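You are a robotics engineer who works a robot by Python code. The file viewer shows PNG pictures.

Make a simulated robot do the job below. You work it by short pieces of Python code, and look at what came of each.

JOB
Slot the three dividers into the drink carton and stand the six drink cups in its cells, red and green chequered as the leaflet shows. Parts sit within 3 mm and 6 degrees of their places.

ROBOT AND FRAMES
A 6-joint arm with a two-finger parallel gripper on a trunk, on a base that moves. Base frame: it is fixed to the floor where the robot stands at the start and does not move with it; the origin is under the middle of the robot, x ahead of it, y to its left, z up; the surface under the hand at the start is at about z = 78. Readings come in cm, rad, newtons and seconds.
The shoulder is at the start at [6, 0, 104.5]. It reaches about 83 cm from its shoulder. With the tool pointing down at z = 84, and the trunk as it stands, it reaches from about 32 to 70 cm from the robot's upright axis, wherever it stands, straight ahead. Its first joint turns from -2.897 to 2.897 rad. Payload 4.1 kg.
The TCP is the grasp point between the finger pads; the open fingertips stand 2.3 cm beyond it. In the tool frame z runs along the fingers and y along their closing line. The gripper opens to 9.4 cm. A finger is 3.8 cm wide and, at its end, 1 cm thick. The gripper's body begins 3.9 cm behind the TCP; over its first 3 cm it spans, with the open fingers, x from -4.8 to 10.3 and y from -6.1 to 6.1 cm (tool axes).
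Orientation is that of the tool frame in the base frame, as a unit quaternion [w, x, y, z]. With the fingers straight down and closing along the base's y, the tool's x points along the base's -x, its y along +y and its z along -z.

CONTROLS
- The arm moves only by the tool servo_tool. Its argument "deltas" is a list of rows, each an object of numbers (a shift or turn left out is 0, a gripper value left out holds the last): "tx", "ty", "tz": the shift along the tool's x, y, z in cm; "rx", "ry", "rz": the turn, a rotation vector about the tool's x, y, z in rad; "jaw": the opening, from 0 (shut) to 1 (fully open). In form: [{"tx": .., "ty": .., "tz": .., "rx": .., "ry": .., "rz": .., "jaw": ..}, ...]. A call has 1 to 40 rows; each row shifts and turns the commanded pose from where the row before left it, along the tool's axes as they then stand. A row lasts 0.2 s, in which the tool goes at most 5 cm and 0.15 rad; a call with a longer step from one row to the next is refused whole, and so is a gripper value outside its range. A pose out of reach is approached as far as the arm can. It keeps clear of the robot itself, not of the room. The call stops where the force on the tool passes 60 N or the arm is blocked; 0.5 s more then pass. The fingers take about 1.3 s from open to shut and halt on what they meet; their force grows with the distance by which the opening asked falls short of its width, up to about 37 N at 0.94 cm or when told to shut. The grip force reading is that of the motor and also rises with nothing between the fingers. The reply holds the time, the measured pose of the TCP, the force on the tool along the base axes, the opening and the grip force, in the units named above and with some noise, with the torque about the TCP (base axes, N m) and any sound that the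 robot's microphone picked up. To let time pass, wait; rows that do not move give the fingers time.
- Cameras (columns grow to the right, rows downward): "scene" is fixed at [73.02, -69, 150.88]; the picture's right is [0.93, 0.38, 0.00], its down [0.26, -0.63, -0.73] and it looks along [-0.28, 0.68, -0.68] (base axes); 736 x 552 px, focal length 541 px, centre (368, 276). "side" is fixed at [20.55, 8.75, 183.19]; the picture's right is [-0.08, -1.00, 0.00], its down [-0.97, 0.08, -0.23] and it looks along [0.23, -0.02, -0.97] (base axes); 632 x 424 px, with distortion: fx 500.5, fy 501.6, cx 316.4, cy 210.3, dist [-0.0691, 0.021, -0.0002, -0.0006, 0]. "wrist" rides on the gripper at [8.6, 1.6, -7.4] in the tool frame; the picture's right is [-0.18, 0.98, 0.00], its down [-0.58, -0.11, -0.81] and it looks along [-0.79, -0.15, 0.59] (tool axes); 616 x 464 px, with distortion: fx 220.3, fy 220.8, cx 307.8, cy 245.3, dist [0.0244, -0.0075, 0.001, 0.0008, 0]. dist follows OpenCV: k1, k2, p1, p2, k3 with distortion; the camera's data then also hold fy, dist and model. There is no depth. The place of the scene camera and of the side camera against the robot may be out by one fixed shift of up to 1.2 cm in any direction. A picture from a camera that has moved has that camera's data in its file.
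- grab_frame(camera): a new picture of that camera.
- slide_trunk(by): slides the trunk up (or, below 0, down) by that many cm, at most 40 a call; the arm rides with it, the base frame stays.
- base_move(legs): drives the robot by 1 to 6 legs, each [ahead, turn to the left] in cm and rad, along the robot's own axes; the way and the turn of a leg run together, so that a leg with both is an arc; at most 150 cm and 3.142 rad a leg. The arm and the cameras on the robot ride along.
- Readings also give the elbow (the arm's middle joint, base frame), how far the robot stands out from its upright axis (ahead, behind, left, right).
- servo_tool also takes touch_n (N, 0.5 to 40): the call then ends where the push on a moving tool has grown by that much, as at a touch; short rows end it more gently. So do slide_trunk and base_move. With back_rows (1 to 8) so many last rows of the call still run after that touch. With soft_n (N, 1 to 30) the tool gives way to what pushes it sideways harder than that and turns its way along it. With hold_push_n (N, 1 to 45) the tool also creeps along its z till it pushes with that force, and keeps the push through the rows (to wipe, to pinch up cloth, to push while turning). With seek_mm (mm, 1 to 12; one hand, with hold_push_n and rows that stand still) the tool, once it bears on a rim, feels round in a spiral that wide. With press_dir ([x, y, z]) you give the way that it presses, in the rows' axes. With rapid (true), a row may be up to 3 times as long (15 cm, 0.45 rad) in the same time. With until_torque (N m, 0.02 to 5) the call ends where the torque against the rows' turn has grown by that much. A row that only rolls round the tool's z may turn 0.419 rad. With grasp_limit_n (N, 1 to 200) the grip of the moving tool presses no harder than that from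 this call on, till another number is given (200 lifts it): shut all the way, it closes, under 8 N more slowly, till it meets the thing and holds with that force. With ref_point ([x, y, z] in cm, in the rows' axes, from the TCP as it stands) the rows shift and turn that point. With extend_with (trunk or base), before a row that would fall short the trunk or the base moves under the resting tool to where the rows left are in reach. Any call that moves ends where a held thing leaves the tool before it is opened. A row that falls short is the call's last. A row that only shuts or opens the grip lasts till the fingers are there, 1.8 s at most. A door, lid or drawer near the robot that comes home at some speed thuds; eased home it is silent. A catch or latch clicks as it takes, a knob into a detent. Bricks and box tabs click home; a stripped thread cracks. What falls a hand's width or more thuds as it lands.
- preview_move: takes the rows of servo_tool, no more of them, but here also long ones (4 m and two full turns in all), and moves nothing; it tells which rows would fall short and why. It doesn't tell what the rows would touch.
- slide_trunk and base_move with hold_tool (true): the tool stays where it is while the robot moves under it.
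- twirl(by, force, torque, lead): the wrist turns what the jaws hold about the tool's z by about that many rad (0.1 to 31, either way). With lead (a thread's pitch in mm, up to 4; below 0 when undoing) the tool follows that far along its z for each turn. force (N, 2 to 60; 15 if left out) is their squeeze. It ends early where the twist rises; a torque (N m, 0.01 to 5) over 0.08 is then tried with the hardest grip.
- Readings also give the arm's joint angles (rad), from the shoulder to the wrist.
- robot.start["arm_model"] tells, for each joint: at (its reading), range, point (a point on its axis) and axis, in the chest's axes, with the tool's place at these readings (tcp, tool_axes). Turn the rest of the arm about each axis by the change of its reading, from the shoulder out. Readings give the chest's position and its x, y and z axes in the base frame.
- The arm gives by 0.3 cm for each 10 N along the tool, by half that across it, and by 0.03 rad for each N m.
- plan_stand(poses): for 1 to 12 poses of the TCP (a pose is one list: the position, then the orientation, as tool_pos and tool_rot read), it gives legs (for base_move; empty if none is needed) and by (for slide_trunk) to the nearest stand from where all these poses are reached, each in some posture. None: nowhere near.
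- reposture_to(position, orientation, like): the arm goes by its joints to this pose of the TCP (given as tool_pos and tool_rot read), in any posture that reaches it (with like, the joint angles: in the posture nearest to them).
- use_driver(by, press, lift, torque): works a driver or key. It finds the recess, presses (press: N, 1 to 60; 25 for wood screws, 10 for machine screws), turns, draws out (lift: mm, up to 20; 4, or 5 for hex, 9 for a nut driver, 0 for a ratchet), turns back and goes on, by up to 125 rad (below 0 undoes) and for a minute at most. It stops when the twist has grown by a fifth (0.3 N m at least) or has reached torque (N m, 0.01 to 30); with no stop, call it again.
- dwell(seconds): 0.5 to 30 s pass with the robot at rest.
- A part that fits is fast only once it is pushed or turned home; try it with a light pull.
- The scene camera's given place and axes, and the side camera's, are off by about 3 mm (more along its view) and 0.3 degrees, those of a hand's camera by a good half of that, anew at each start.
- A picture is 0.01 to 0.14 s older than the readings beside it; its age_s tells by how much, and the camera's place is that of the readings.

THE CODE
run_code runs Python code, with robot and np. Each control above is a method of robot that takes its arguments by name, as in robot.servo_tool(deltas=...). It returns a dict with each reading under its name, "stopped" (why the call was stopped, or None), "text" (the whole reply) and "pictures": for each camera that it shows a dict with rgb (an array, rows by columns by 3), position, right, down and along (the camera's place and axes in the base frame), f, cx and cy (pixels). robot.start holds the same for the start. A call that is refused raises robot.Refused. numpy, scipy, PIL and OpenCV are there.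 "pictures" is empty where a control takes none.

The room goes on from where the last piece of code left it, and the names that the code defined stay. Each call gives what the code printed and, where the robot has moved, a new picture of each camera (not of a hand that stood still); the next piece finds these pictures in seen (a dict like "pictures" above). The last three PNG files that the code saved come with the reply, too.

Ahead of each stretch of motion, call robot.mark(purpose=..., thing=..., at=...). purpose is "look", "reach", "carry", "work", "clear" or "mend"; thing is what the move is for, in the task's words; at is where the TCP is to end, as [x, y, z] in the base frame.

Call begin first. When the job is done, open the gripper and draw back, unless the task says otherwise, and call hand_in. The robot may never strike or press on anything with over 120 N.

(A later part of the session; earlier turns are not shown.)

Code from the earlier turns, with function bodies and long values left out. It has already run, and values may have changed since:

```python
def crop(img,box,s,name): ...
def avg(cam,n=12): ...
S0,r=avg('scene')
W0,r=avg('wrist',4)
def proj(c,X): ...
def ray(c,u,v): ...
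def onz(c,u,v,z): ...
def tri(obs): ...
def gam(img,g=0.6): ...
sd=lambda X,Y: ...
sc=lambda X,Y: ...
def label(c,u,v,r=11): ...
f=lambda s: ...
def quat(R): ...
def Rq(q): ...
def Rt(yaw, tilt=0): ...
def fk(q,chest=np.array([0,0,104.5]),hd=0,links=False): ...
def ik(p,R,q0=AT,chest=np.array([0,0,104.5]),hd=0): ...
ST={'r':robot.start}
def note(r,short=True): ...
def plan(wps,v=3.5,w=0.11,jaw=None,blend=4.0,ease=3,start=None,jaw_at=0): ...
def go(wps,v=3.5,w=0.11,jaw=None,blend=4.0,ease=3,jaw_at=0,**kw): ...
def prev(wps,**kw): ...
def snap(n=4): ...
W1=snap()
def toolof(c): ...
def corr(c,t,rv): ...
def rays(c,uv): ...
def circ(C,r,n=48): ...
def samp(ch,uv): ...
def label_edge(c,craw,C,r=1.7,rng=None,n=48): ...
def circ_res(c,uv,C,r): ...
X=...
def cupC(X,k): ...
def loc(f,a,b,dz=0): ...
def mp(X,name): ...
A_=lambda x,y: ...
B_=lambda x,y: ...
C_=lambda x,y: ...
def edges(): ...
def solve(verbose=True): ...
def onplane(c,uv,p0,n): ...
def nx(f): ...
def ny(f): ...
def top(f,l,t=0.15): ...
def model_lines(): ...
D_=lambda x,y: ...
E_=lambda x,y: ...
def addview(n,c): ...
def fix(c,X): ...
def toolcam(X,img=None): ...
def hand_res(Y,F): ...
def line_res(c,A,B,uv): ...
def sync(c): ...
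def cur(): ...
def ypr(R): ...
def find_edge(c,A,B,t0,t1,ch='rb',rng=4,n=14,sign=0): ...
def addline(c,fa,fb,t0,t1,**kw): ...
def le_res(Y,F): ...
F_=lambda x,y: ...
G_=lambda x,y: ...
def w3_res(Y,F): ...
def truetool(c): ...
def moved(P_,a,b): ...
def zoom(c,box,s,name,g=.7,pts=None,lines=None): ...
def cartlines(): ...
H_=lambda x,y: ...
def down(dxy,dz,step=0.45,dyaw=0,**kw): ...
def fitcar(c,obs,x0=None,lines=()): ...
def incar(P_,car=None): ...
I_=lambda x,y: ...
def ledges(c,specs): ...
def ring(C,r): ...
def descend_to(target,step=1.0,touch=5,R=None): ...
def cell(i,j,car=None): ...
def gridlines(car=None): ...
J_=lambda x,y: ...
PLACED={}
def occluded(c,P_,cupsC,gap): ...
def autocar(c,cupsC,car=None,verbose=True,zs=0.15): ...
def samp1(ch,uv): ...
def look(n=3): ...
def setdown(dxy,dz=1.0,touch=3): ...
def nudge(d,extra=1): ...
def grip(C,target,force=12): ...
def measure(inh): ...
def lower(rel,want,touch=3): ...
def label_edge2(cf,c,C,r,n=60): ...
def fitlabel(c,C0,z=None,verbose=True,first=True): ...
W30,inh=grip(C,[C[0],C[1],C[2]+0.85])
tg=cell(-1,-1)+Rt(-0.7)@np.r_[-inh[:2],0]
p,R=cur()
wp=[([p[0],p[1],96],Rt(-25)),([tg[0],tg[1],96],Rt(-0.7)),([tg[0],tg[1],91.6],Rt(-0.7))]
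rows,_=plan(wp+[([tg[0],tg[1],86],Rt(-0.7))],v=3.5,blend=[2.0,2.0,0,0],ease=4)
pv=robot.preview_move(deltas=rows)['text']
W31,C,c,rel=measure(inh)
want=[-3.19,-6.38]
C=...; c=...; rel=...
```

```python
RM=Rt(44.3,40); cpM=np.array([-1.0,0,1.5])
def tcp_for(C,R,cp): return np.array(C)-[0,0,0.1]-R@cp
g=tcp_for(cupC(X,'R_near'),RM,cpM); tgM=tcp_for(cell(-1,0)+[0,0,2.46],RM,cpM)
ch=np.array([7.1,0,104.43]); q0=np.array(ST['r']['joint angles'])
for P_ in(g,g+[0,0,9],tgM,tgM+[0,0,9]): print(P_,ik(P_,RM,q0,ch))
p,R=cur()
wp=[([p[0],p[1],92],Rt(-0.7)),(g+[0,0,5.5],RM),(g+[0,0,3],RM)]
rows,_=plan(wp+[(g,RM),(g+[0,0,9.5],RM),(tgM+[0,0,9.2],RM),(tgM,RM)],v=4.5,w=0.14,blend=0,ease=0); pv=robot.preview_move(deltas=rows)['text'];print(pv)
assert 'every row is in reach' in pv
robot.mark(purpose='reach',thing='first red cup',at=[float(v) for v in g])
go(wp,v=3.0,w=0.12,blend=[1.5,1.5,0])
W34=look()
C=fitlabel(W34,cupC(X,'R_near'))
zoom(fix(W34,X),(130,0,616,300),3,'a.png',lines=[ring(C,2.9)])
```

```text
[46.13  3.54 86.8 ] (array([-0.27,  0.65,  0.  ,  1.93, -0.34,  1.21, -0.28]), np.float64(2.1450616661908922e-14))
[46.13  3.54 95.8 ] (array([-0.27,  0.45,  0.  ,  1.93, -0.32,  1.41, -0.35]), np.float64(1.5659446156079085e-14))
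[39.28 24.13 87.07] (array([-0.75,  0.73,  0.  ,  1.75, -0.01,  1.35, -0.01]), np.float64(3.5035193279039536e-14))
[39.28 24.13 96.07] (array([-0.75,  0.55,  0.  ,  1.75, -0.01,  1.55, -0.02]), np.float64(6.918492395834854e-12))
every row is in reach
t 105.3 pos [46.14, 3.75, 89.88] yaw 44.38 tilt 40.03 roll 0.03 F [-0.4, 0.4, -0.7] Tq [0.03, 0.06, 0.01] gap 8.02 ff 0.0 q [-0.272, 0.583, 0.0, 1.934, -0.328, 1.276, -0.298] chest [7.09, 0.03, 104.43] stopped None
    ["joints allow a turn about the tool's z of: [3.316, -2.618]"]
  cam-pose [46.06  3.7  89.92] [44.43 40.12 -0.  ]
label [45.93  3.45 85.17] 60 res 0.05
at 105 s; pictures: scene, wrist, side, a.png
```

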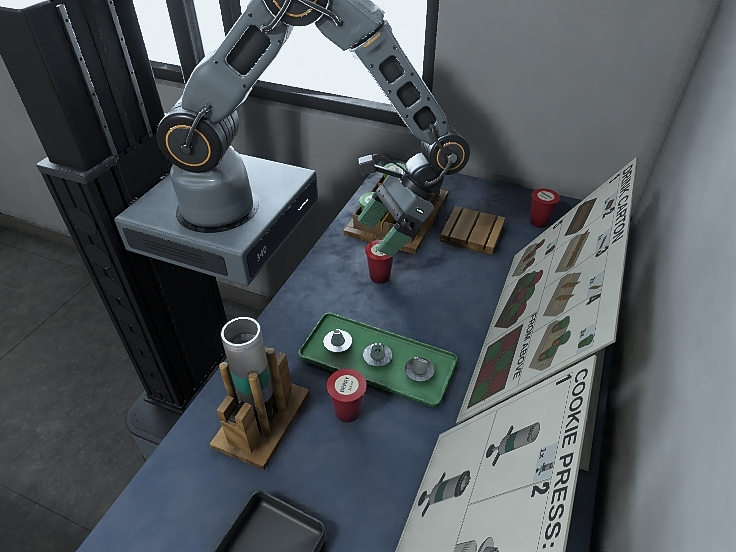

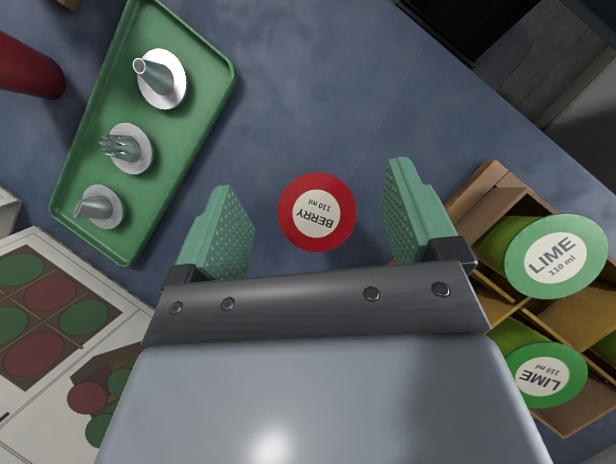

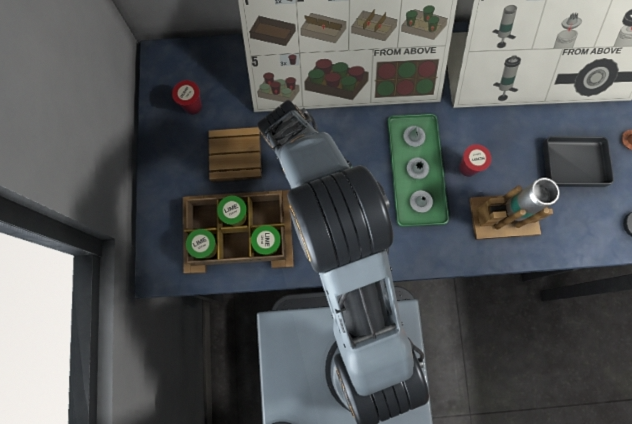

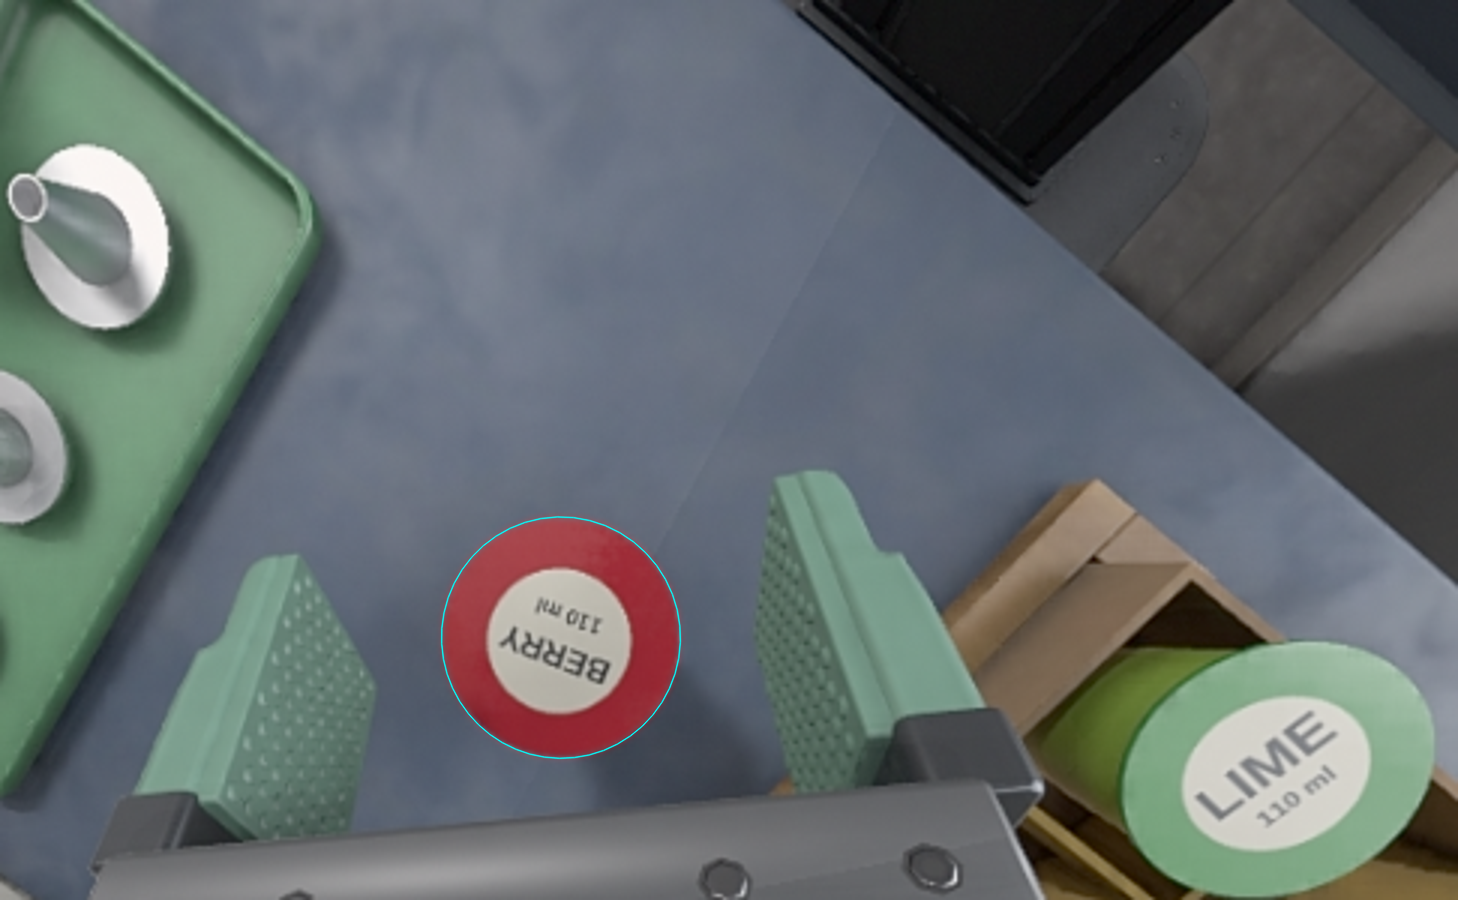

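```python
def approach(W,C,cp):
    t=truetool(W); d=tcp_for(C,t[1],cp)-t[0]; r=descend_to(cur()[0]+d); assert r['stopped'] is None
    W=look(); C=fitlabel(W,C); t=truetool(W); k=t[1].T@(C-[0,0,0.1]-t[0]); print('rim in tool',k); return W,C,k
W35,C,k=approach(W34,C,cpM)
```

```text
t 107.0 pos [46.28, 3.55, 86.85] yaw 44.42 tilt 40.07 roll -0.06 F [0.3, -0.7, -0.3] Tq [0.0, -0.01, 0.0] gap 8.02 ff 0.1 q [-0.269, 0.66, 0.0, 1.925, -0.339, 1.211, -0.278] chest [7.09, 0.02, 104.43] stopped None
    ["joints allow a turn about the tool's z of: [3.142, -2.618]"]
  cam-pose [46.22  3.65 86.8 ] [44.46 40.07 -0.02]
label [46.01  3.57 85.12] 60 res 0.1
rim in tool [-0.99  0.09  1.5 ]
at 107 s; pictures: scene, wrist, side
```

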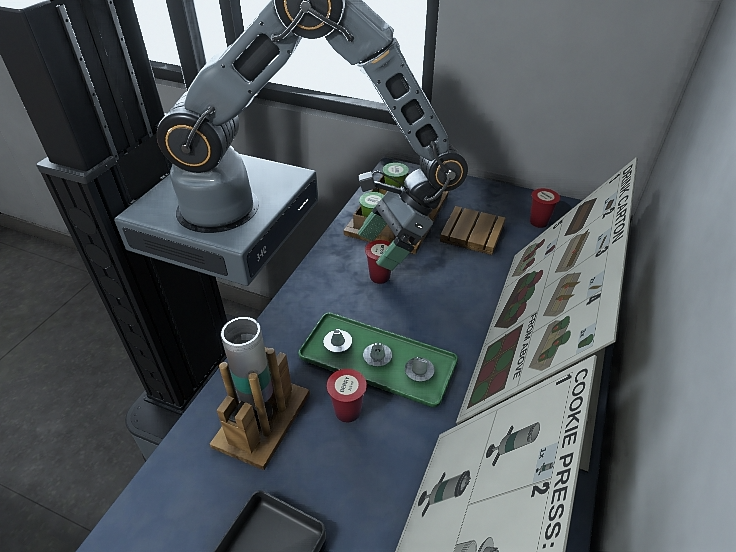

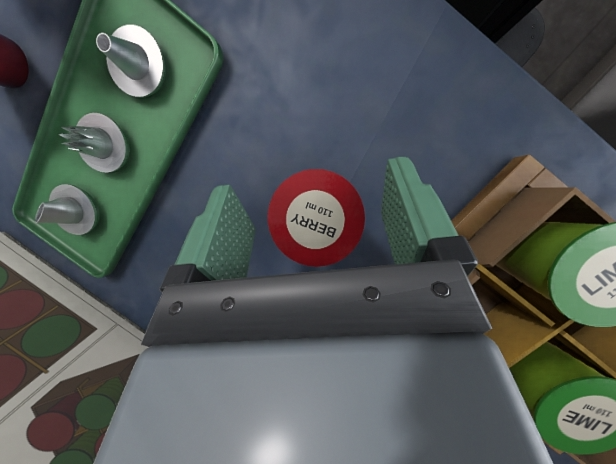

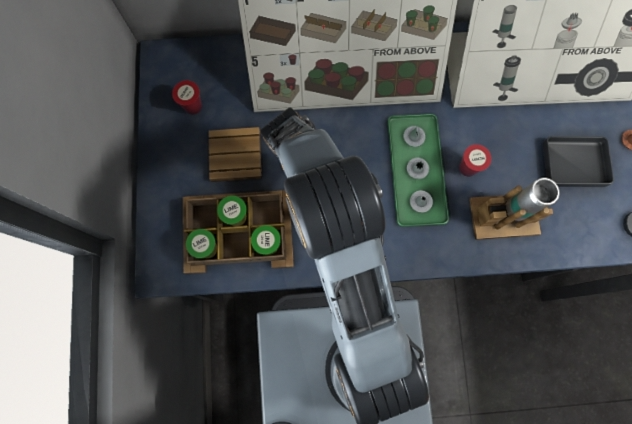

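```python
def shut(C,force=12):
    r=note(robot.servo_tool(deltas=[{'jaw':0.0},{}],grasp_limit_n=force))
    W=look(); C=fitlabel(W,C); t=truetool(W); inh=t[1].T@(C-t[0]); print('in hand',inh)
    assert 5.6<r['finger_gap']<5.9
    return W,inh
W36,inh=shut(C,14)
tg=cell(-1,0)+[0,0,2.46]-RM@inh
robot.mark(purpose='carry',thing='first red cup',at=[float(v) for v in tg])
p,R=cur()
go([(p+[0,0,9.8],RM),(tg+[0,0,9.5],RM),(tg+[0,0,5.4],RM)],v=2.8,blend=[2.0,1.5,0],ease=4)
W37,C,c,rel=measure(inh)
zoom(fix(W37,X),(100,40,560,300),4,'a.png',lines=gridlines(c)+[ring(C,2.9)])
S2,_=avg('scene',6)
zoom(fix(S2,X),(335,110,475,260),8,'c.png',g=.6,lines=[ring(C,2.9),ring(C-[0,0,7.0],1.9)])
```

```text
t 109.7 pos [46.36, 3.56, 86.65] yaw 44.33 tilt 40.08 roll 0.18 F [-0.2, 0.0, -0.9] Tq [-0.03, -0.02, 0.01] gap 5.74 ff 11.4 q [-0.269, 0.66, 0.0, 1.923, -0.337, 1.213, -0.279] chest [7.09, 0.03, 104.43] stopped None
    ['mean force: [-0.08, -0.04, 0.17]', "joints allow a turn about the tool's z of: [3.142, -2.618]"]
  cam-pose [46.27  3.65 86.85] [44.42 40.15 -0.01]
label [46.09  3.48 85.2 ] 60 res 0.05
in hand [-0.88  0.01  1.42]
t 113.5 pos [39.38, 24.19, 92.35] yaw 44.31 tilt 39.94 roll 0.23 F [-0.6, 0.4, -0.9] Tq [-0.02, -0.04, -0.01] gap 5.74 ff 10.9 q [-0.747, 0.618, 0.0, 1.759, -0.012, 1.459, -0.023] chest [7.1, 0.04, 104.43] stopped None
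    ["joints allow a turn about the tool's z of: [2.967, -2.967]"]
  cam-pose [39.43 24.32 92.42] [44.45 39.85  0.24]
  in hand [-0.88  0.01  1.42]
car [42.4472, 24.1583, -0.0103, 82.9498] n 21 res 0.0 sd [0.022, 0.037, 0.004, 0.069]
  REL [-3.19 -0.02  7.82]
at 113 s; pictures: scene, wrist, side, a.png, c.png
```

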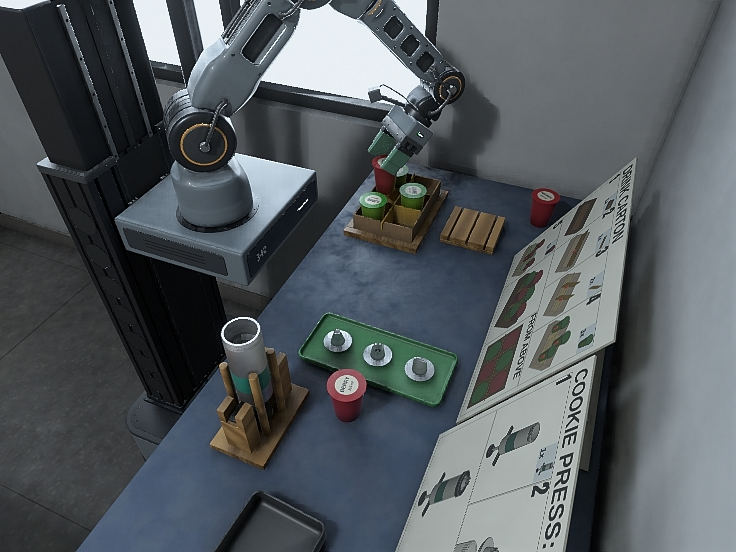

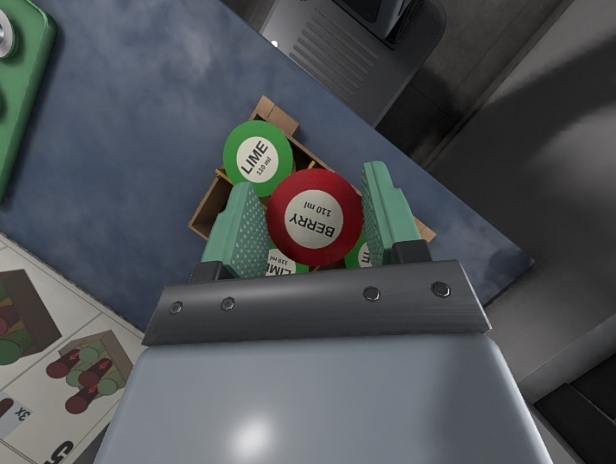

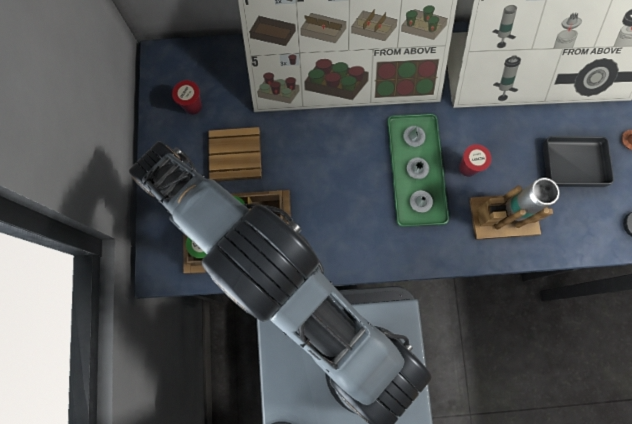

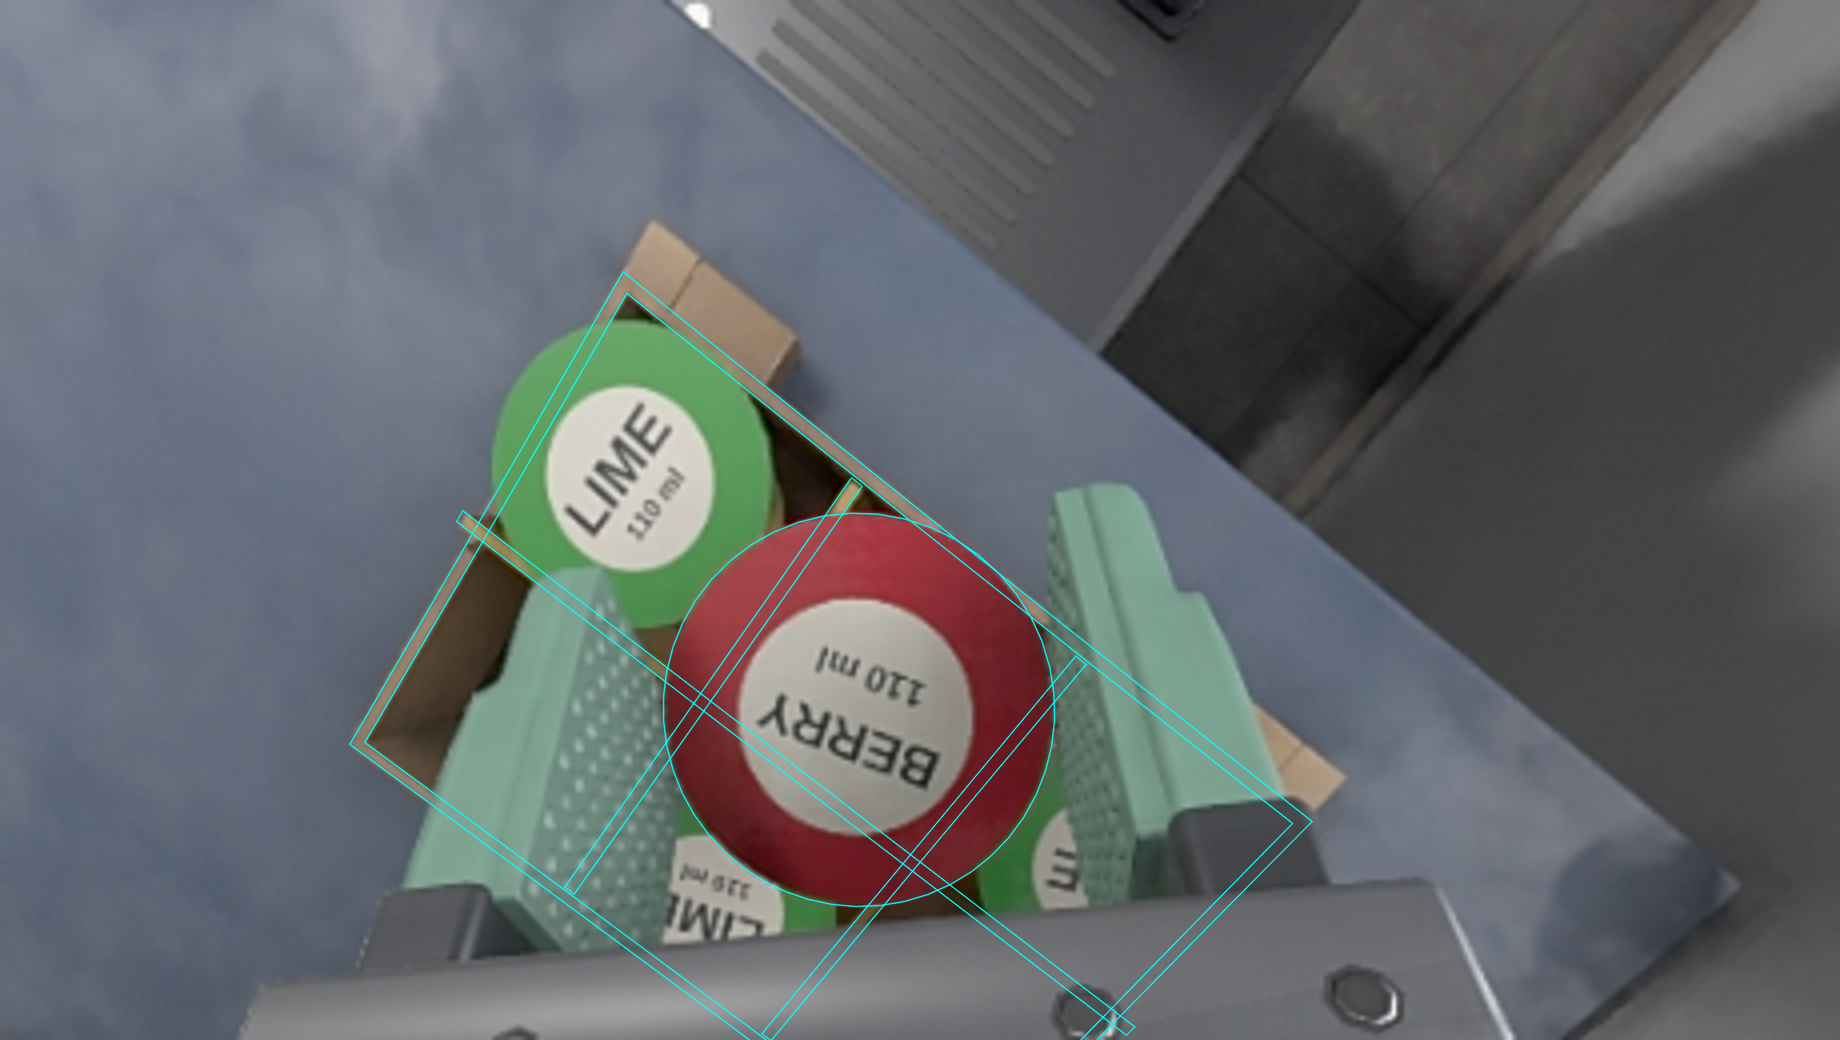

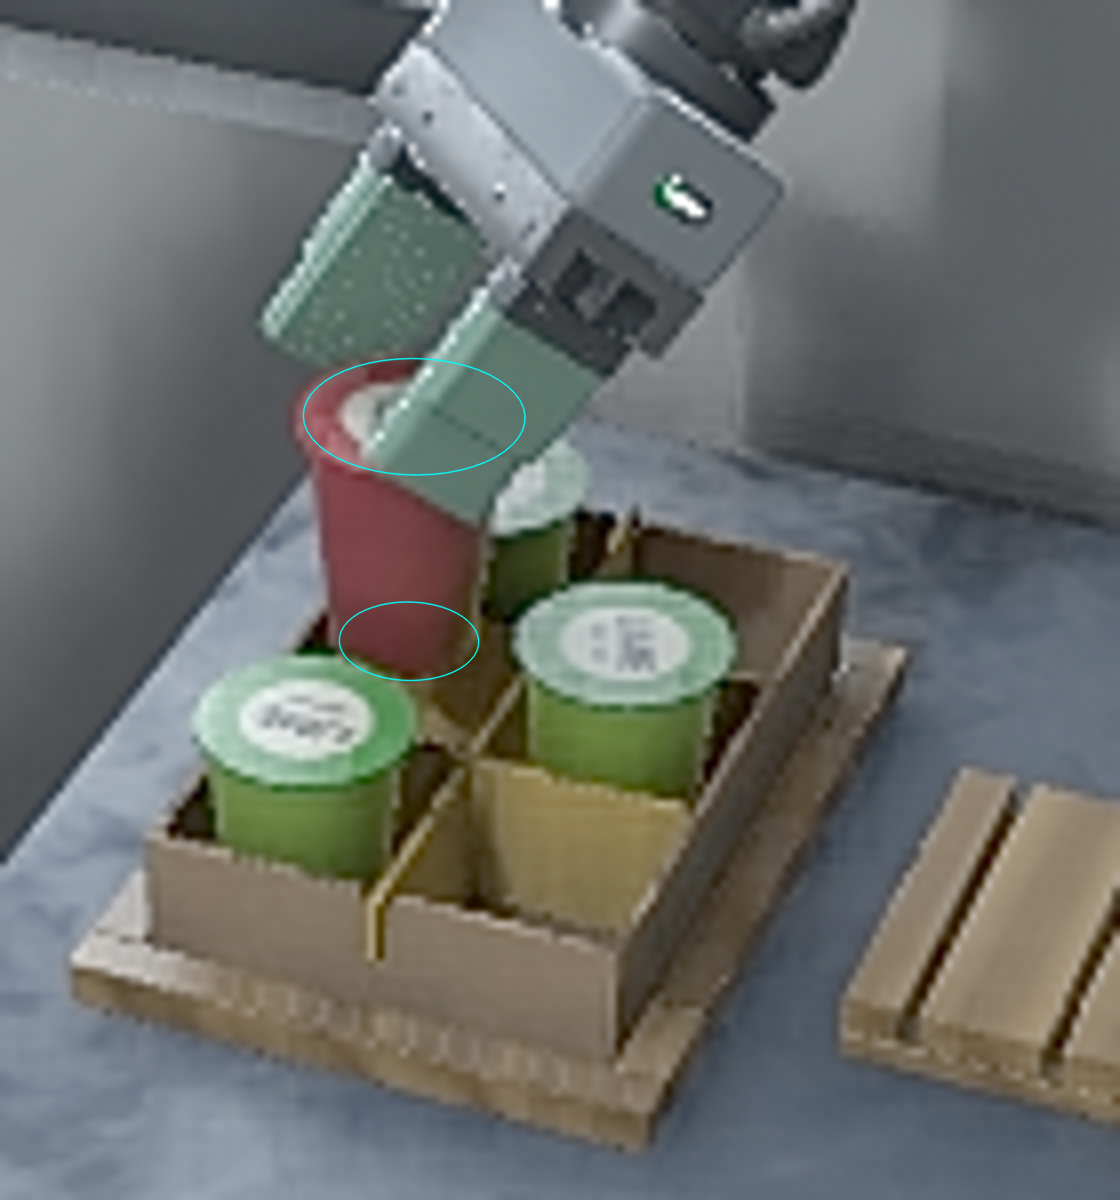

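```python
def viaref(W,C,c,keys):
    out=[]
    for k in keys:
        r0=incar(PLACED[k]); G=fitlabel(W,loc(c,*r0),verbose=False,first=False); d=C-G
        out.append(r0+np.array([d@nx(X['car']),d@ny(X['car']),d[2]])); print('  via',k,out[-1],'ref now',incar(G,c))
    return np.mean(out,0)
r2=viaref(W37,C,c,['g3']); rel=(rel+r2)/2
want=np.array([-3.21,-0.03]); d=want-rel[:2]; p,R=cur()
r=descend_to([p[0]+d[0],p[1]+d[1],p[2]-(rel[2]-2.46-1.3)],step=0.9,touch=3)
W38,C,c,rel=measure(inh); r2=viaref(W38,C,c,['g3'])
zoom(fix(W38,X),(100,40,560,300),4,'a.png',lines=gridlines(c)+[ring(C,2.9)])
```

```text
via g3 [-3.16  0.04  7.89] ref now [-3.34 -6.5   2.36]
t 115.6 pos [39.15, 23.91, 88.2] yaw 44.25 tilt 39.77 roll 0.28 F [0.6, -0.5, -0.5] Tq [0.03, -0.02, 0.04] gap 5.74 ff 11.4 q [-0.745, 0.703, 0.0, 1.766, -0.014, 1.367, -0.023] chest [7.09, 0.03, 104.43] stopped None
    ["joints allow a turn about the tool's z of: [2.967, -2.967]"]
  cam-pose [39.28 24.09 88.28] [44.42 39.83  0.28]
  in hand [-0.88  0.01  1.42]
car [42.3893, 24.1576, -0.0105, 83.0149] n 25 res 0.01 sd [0.019, 0.029, 0.004, 0.034]
  REL [-3.28 -0.25  3.61]
  via g3 [-3.25 -0.18  3.67] ref now [-3.34 -6.51  2.38]
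at 116 s; pictures: scene, wrist, side, a.png
```

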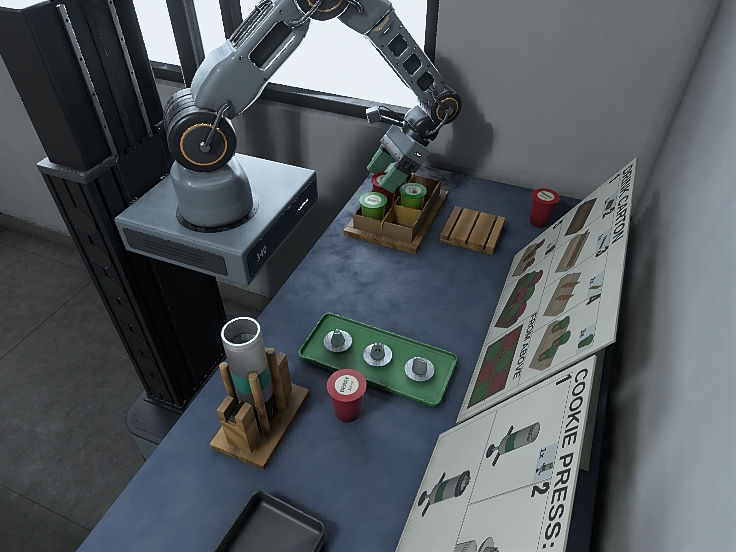

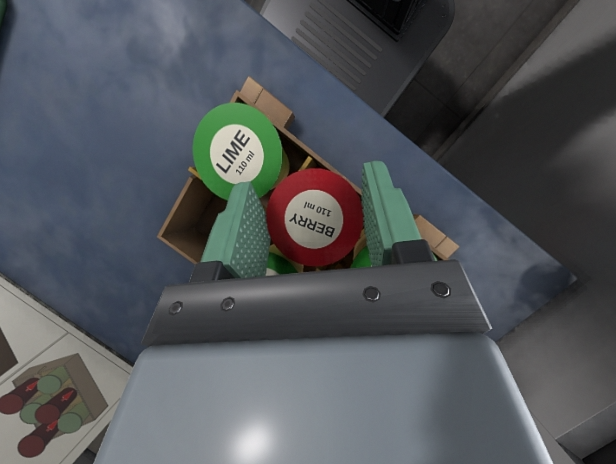

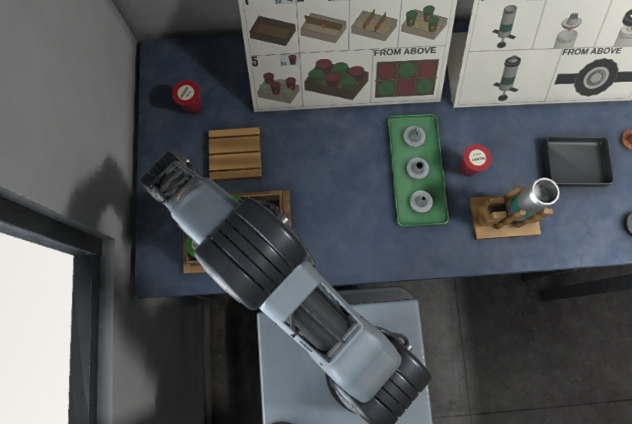

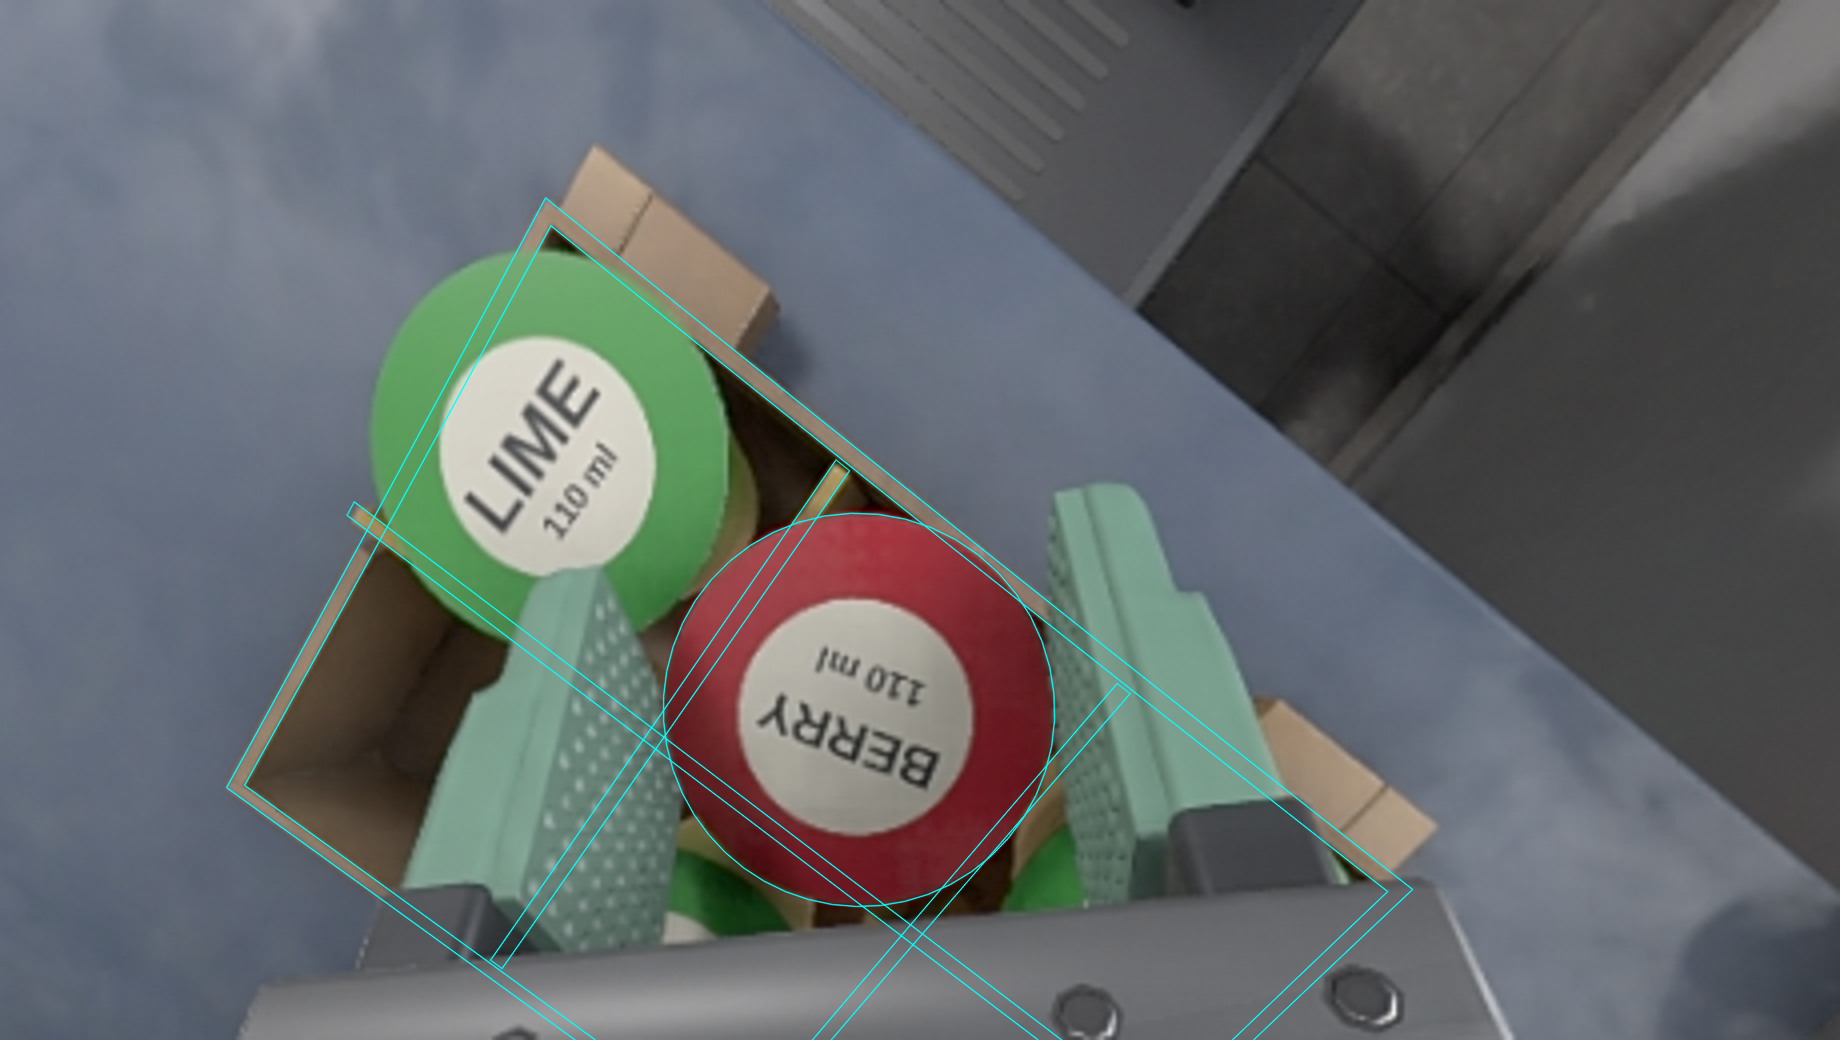

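```python
r=setdown([0.05,0.15],1.55,touch=3)
W39,C,c,rel=measure(inh); r2=viaref(W39,C,c,['g3'])
zoom(fix(W39,X),(100,40,560,300),4,'a.png',lines=gridlines(c)+[ring(C,2.9)])
S2,_=avg('scene',6)
zoom(fix(S2,X),(335,110,475,260),8,'c.png',g=.6)
```

```text
t 117.9 pos [39.21, 24.07, 86.9] yaw 44.42 tilt 39.83 roll 0.23 F [0.6, 0.7, 0.4] Tq [0.01, -0.05, 0.0] gap 5.74 ff 11.1 q [-0.747, 0.733, 0.0, 1.759, -0.012, 1.342, -0.019] chest [7.08, 0.03, 104.43] stopped stopped in row 9: the force on the tool changed by as much as was asked; the commanded pose now lies on the row's line, as far along as the tool got
    ["joints allow a turn about the tool's z of: [2.967, -2.967]", "stopped in row 9: the force on the tool changed by as much as was asked; the commanded pose now lies on the row's line, as far along as the tool got"]
  cam-pose [39.27 24.03 86.97] [44.41 39.73  0.21]
  in hand [-0.88  0.01  1.42]
car [42.3828, 23.9815, -0.0122, 82.9226] n 27 res 0.01 sd [0.016, 0.024, 0.003, 0.025]
  REL [-3.28 -0.13  2.39]
  via g3 [-3.25 -0.04  2.47] ref now [-3.33 -6.53  2.35]
at 118 s; pictures: scene, wrist, side, a.png, c.png
```

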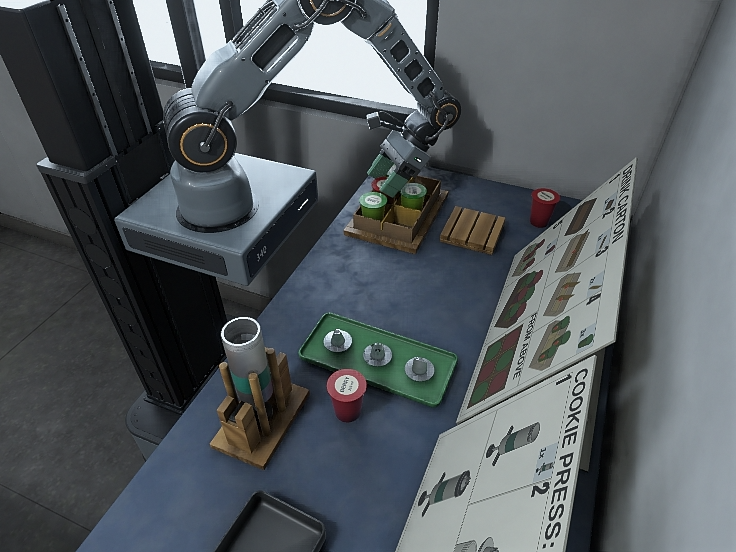

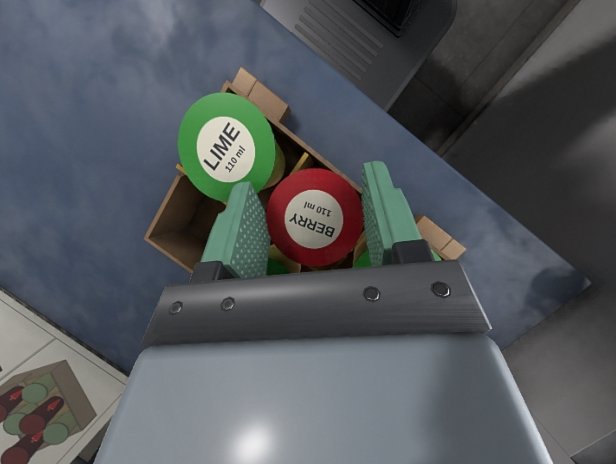

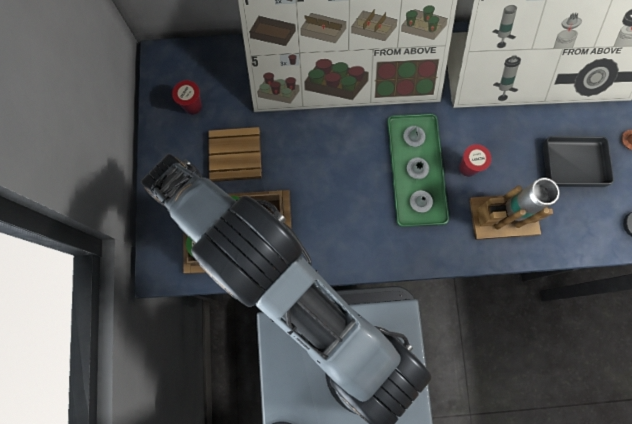

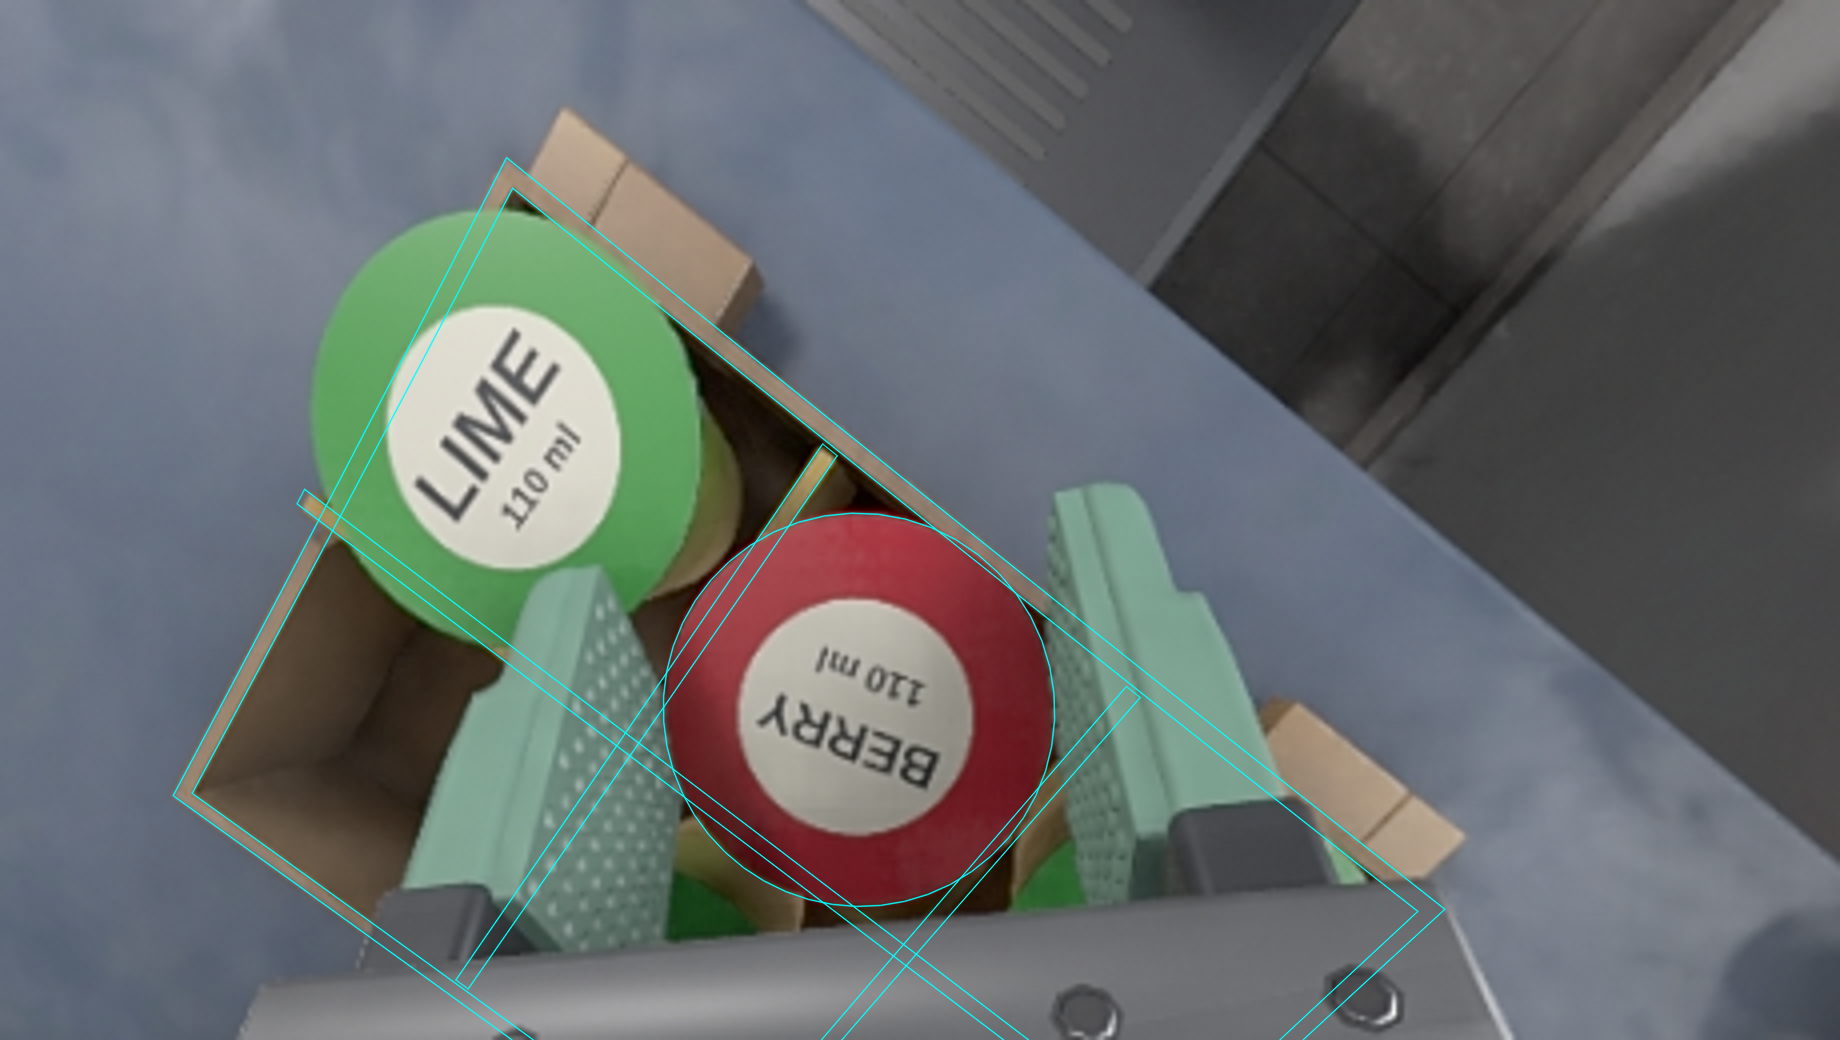

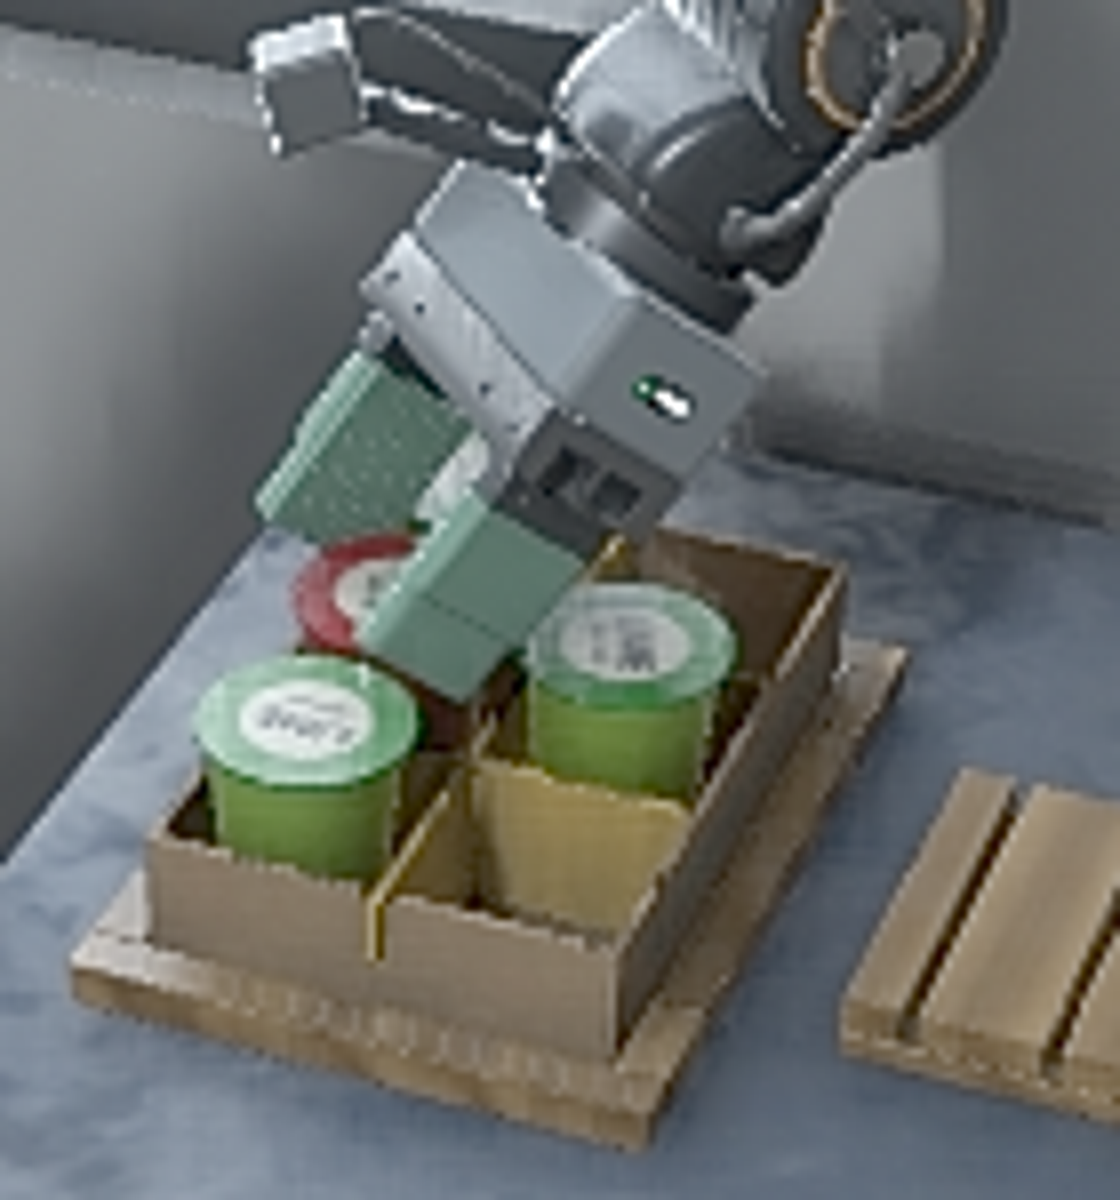

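```python
robot.mark(purpose='clear',thing='first red cup',at=[39.25,24.05,92])
note(robot.servo_tool(deltas=[{'jaw':0.74}]))
W40,C,c,rel=measure(inh); r2=viaref(W40,C,c,['g3']); PLACED['r1']=loc(X['car'],*((rel+r2)/2))
s0=fix(S0,X);w1=fix(W1,X);w0=fix(W0,X)
posts=[tri([(s0,253.4,376),(w0,130+253/4,130+123/4)]),tri([(s0,223.6,365.6),(w1,135,76)]),tri([(s0,271,351),(w0,130+488/4,130+235/4)]),tri([(s0,253.4,376),(w0,130+488/4,130+235/4)]),tri([(s0,223.6,365.6),(w0,130+253/4,130+123/4)]),tri([(s0,271,351),(w0,130+420/4,130+95/4)])]
for q_ in posts: print(q_[0],np.round(q_[1],2))
print('block',onz(s0,282,353,86),onz(s0,282,353,88))
for yaw in(-20,-30,-45):
    R_=Rt(yaw); g=tcp_for(cupC(X,'R_right'),R_,np.array([1.0,0,1.0])); print(yaw,g,[g+R_@k for k in([2.7,-6.1,-3.9],[10.3,0,-5],[2.1,-5.5,2.3])])
```

```text
t 118.7 pos [39.24, 24.02, 86.89] yaw 44.42 tilt 39.83 roll 0.23 F [0.3, -0.1, 0.2] Tq [0.02, -0.01, 0.05] gap 6.91 ff 0.0 q [-0.747, 0.733, 0.0, 1.761, -0.014, 1.342, -0.021] chest [7.09, 0.03, 104.43] stopped None
    ['mean force: [0.15, 0.2, -0.15]', "joints allow a turn about the tool's z of: [2.967, -2.967]"]
  cam-pose [39.3  23.98 86.96] [44.4  39.75  0.22]
  in hand [-0.89  0.05  1.4 ]
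car [42.3759, 23.9757, -0.0115, 82.9178] n 24 res 0.0 sd [0.015, 0.026, 0.003, 0.028]
  REL [-3.27 -0.14  2.4 ]
  via g3 [-3.23 -0.06  2.46] ref now [-3.33 -6.52  2.37]
[ 40.96 -35.34  91.27] [1.76 1.76]
[ 38.64 -35.29  92.95] [0.06 0.06]
[ 43.25 -30.76  92.95] [0.03 0.03]
[ 43.29 -32.8   91.22] [1.7 1.7]
[ 38.72 -35.3   93.  ] [0.01 0.01]
[ 41.09 -30.62  90.97] [1.65 1.65]
block [ 41.36 -25.81  86.  ] [ 42.36 -27.15  88.  ]
-20 [ 53.45 -27.2   86.01] [array([ 48.83, -32.01,  89.91]), array([ 43.77, -23.68,  91.01]), array([ 49.6 , -31.65,  83.71])]
-30 [ 53.38 -27.36  86.01] [array([ 47.99, -31.29,  89.91]), array([ 44.46, -22.21,  91.01]), array([ 48.81, -31.07,  83.71])]
-45 [ 53.22 -27.57  86.01] [array([ 47.  , -29.97,  89.91]), array([ 45.94, -20.28,  91.01]), array([ 47.85, -29.97,  83.71])]
at 119 s; pictures: scene, wrist, side
```

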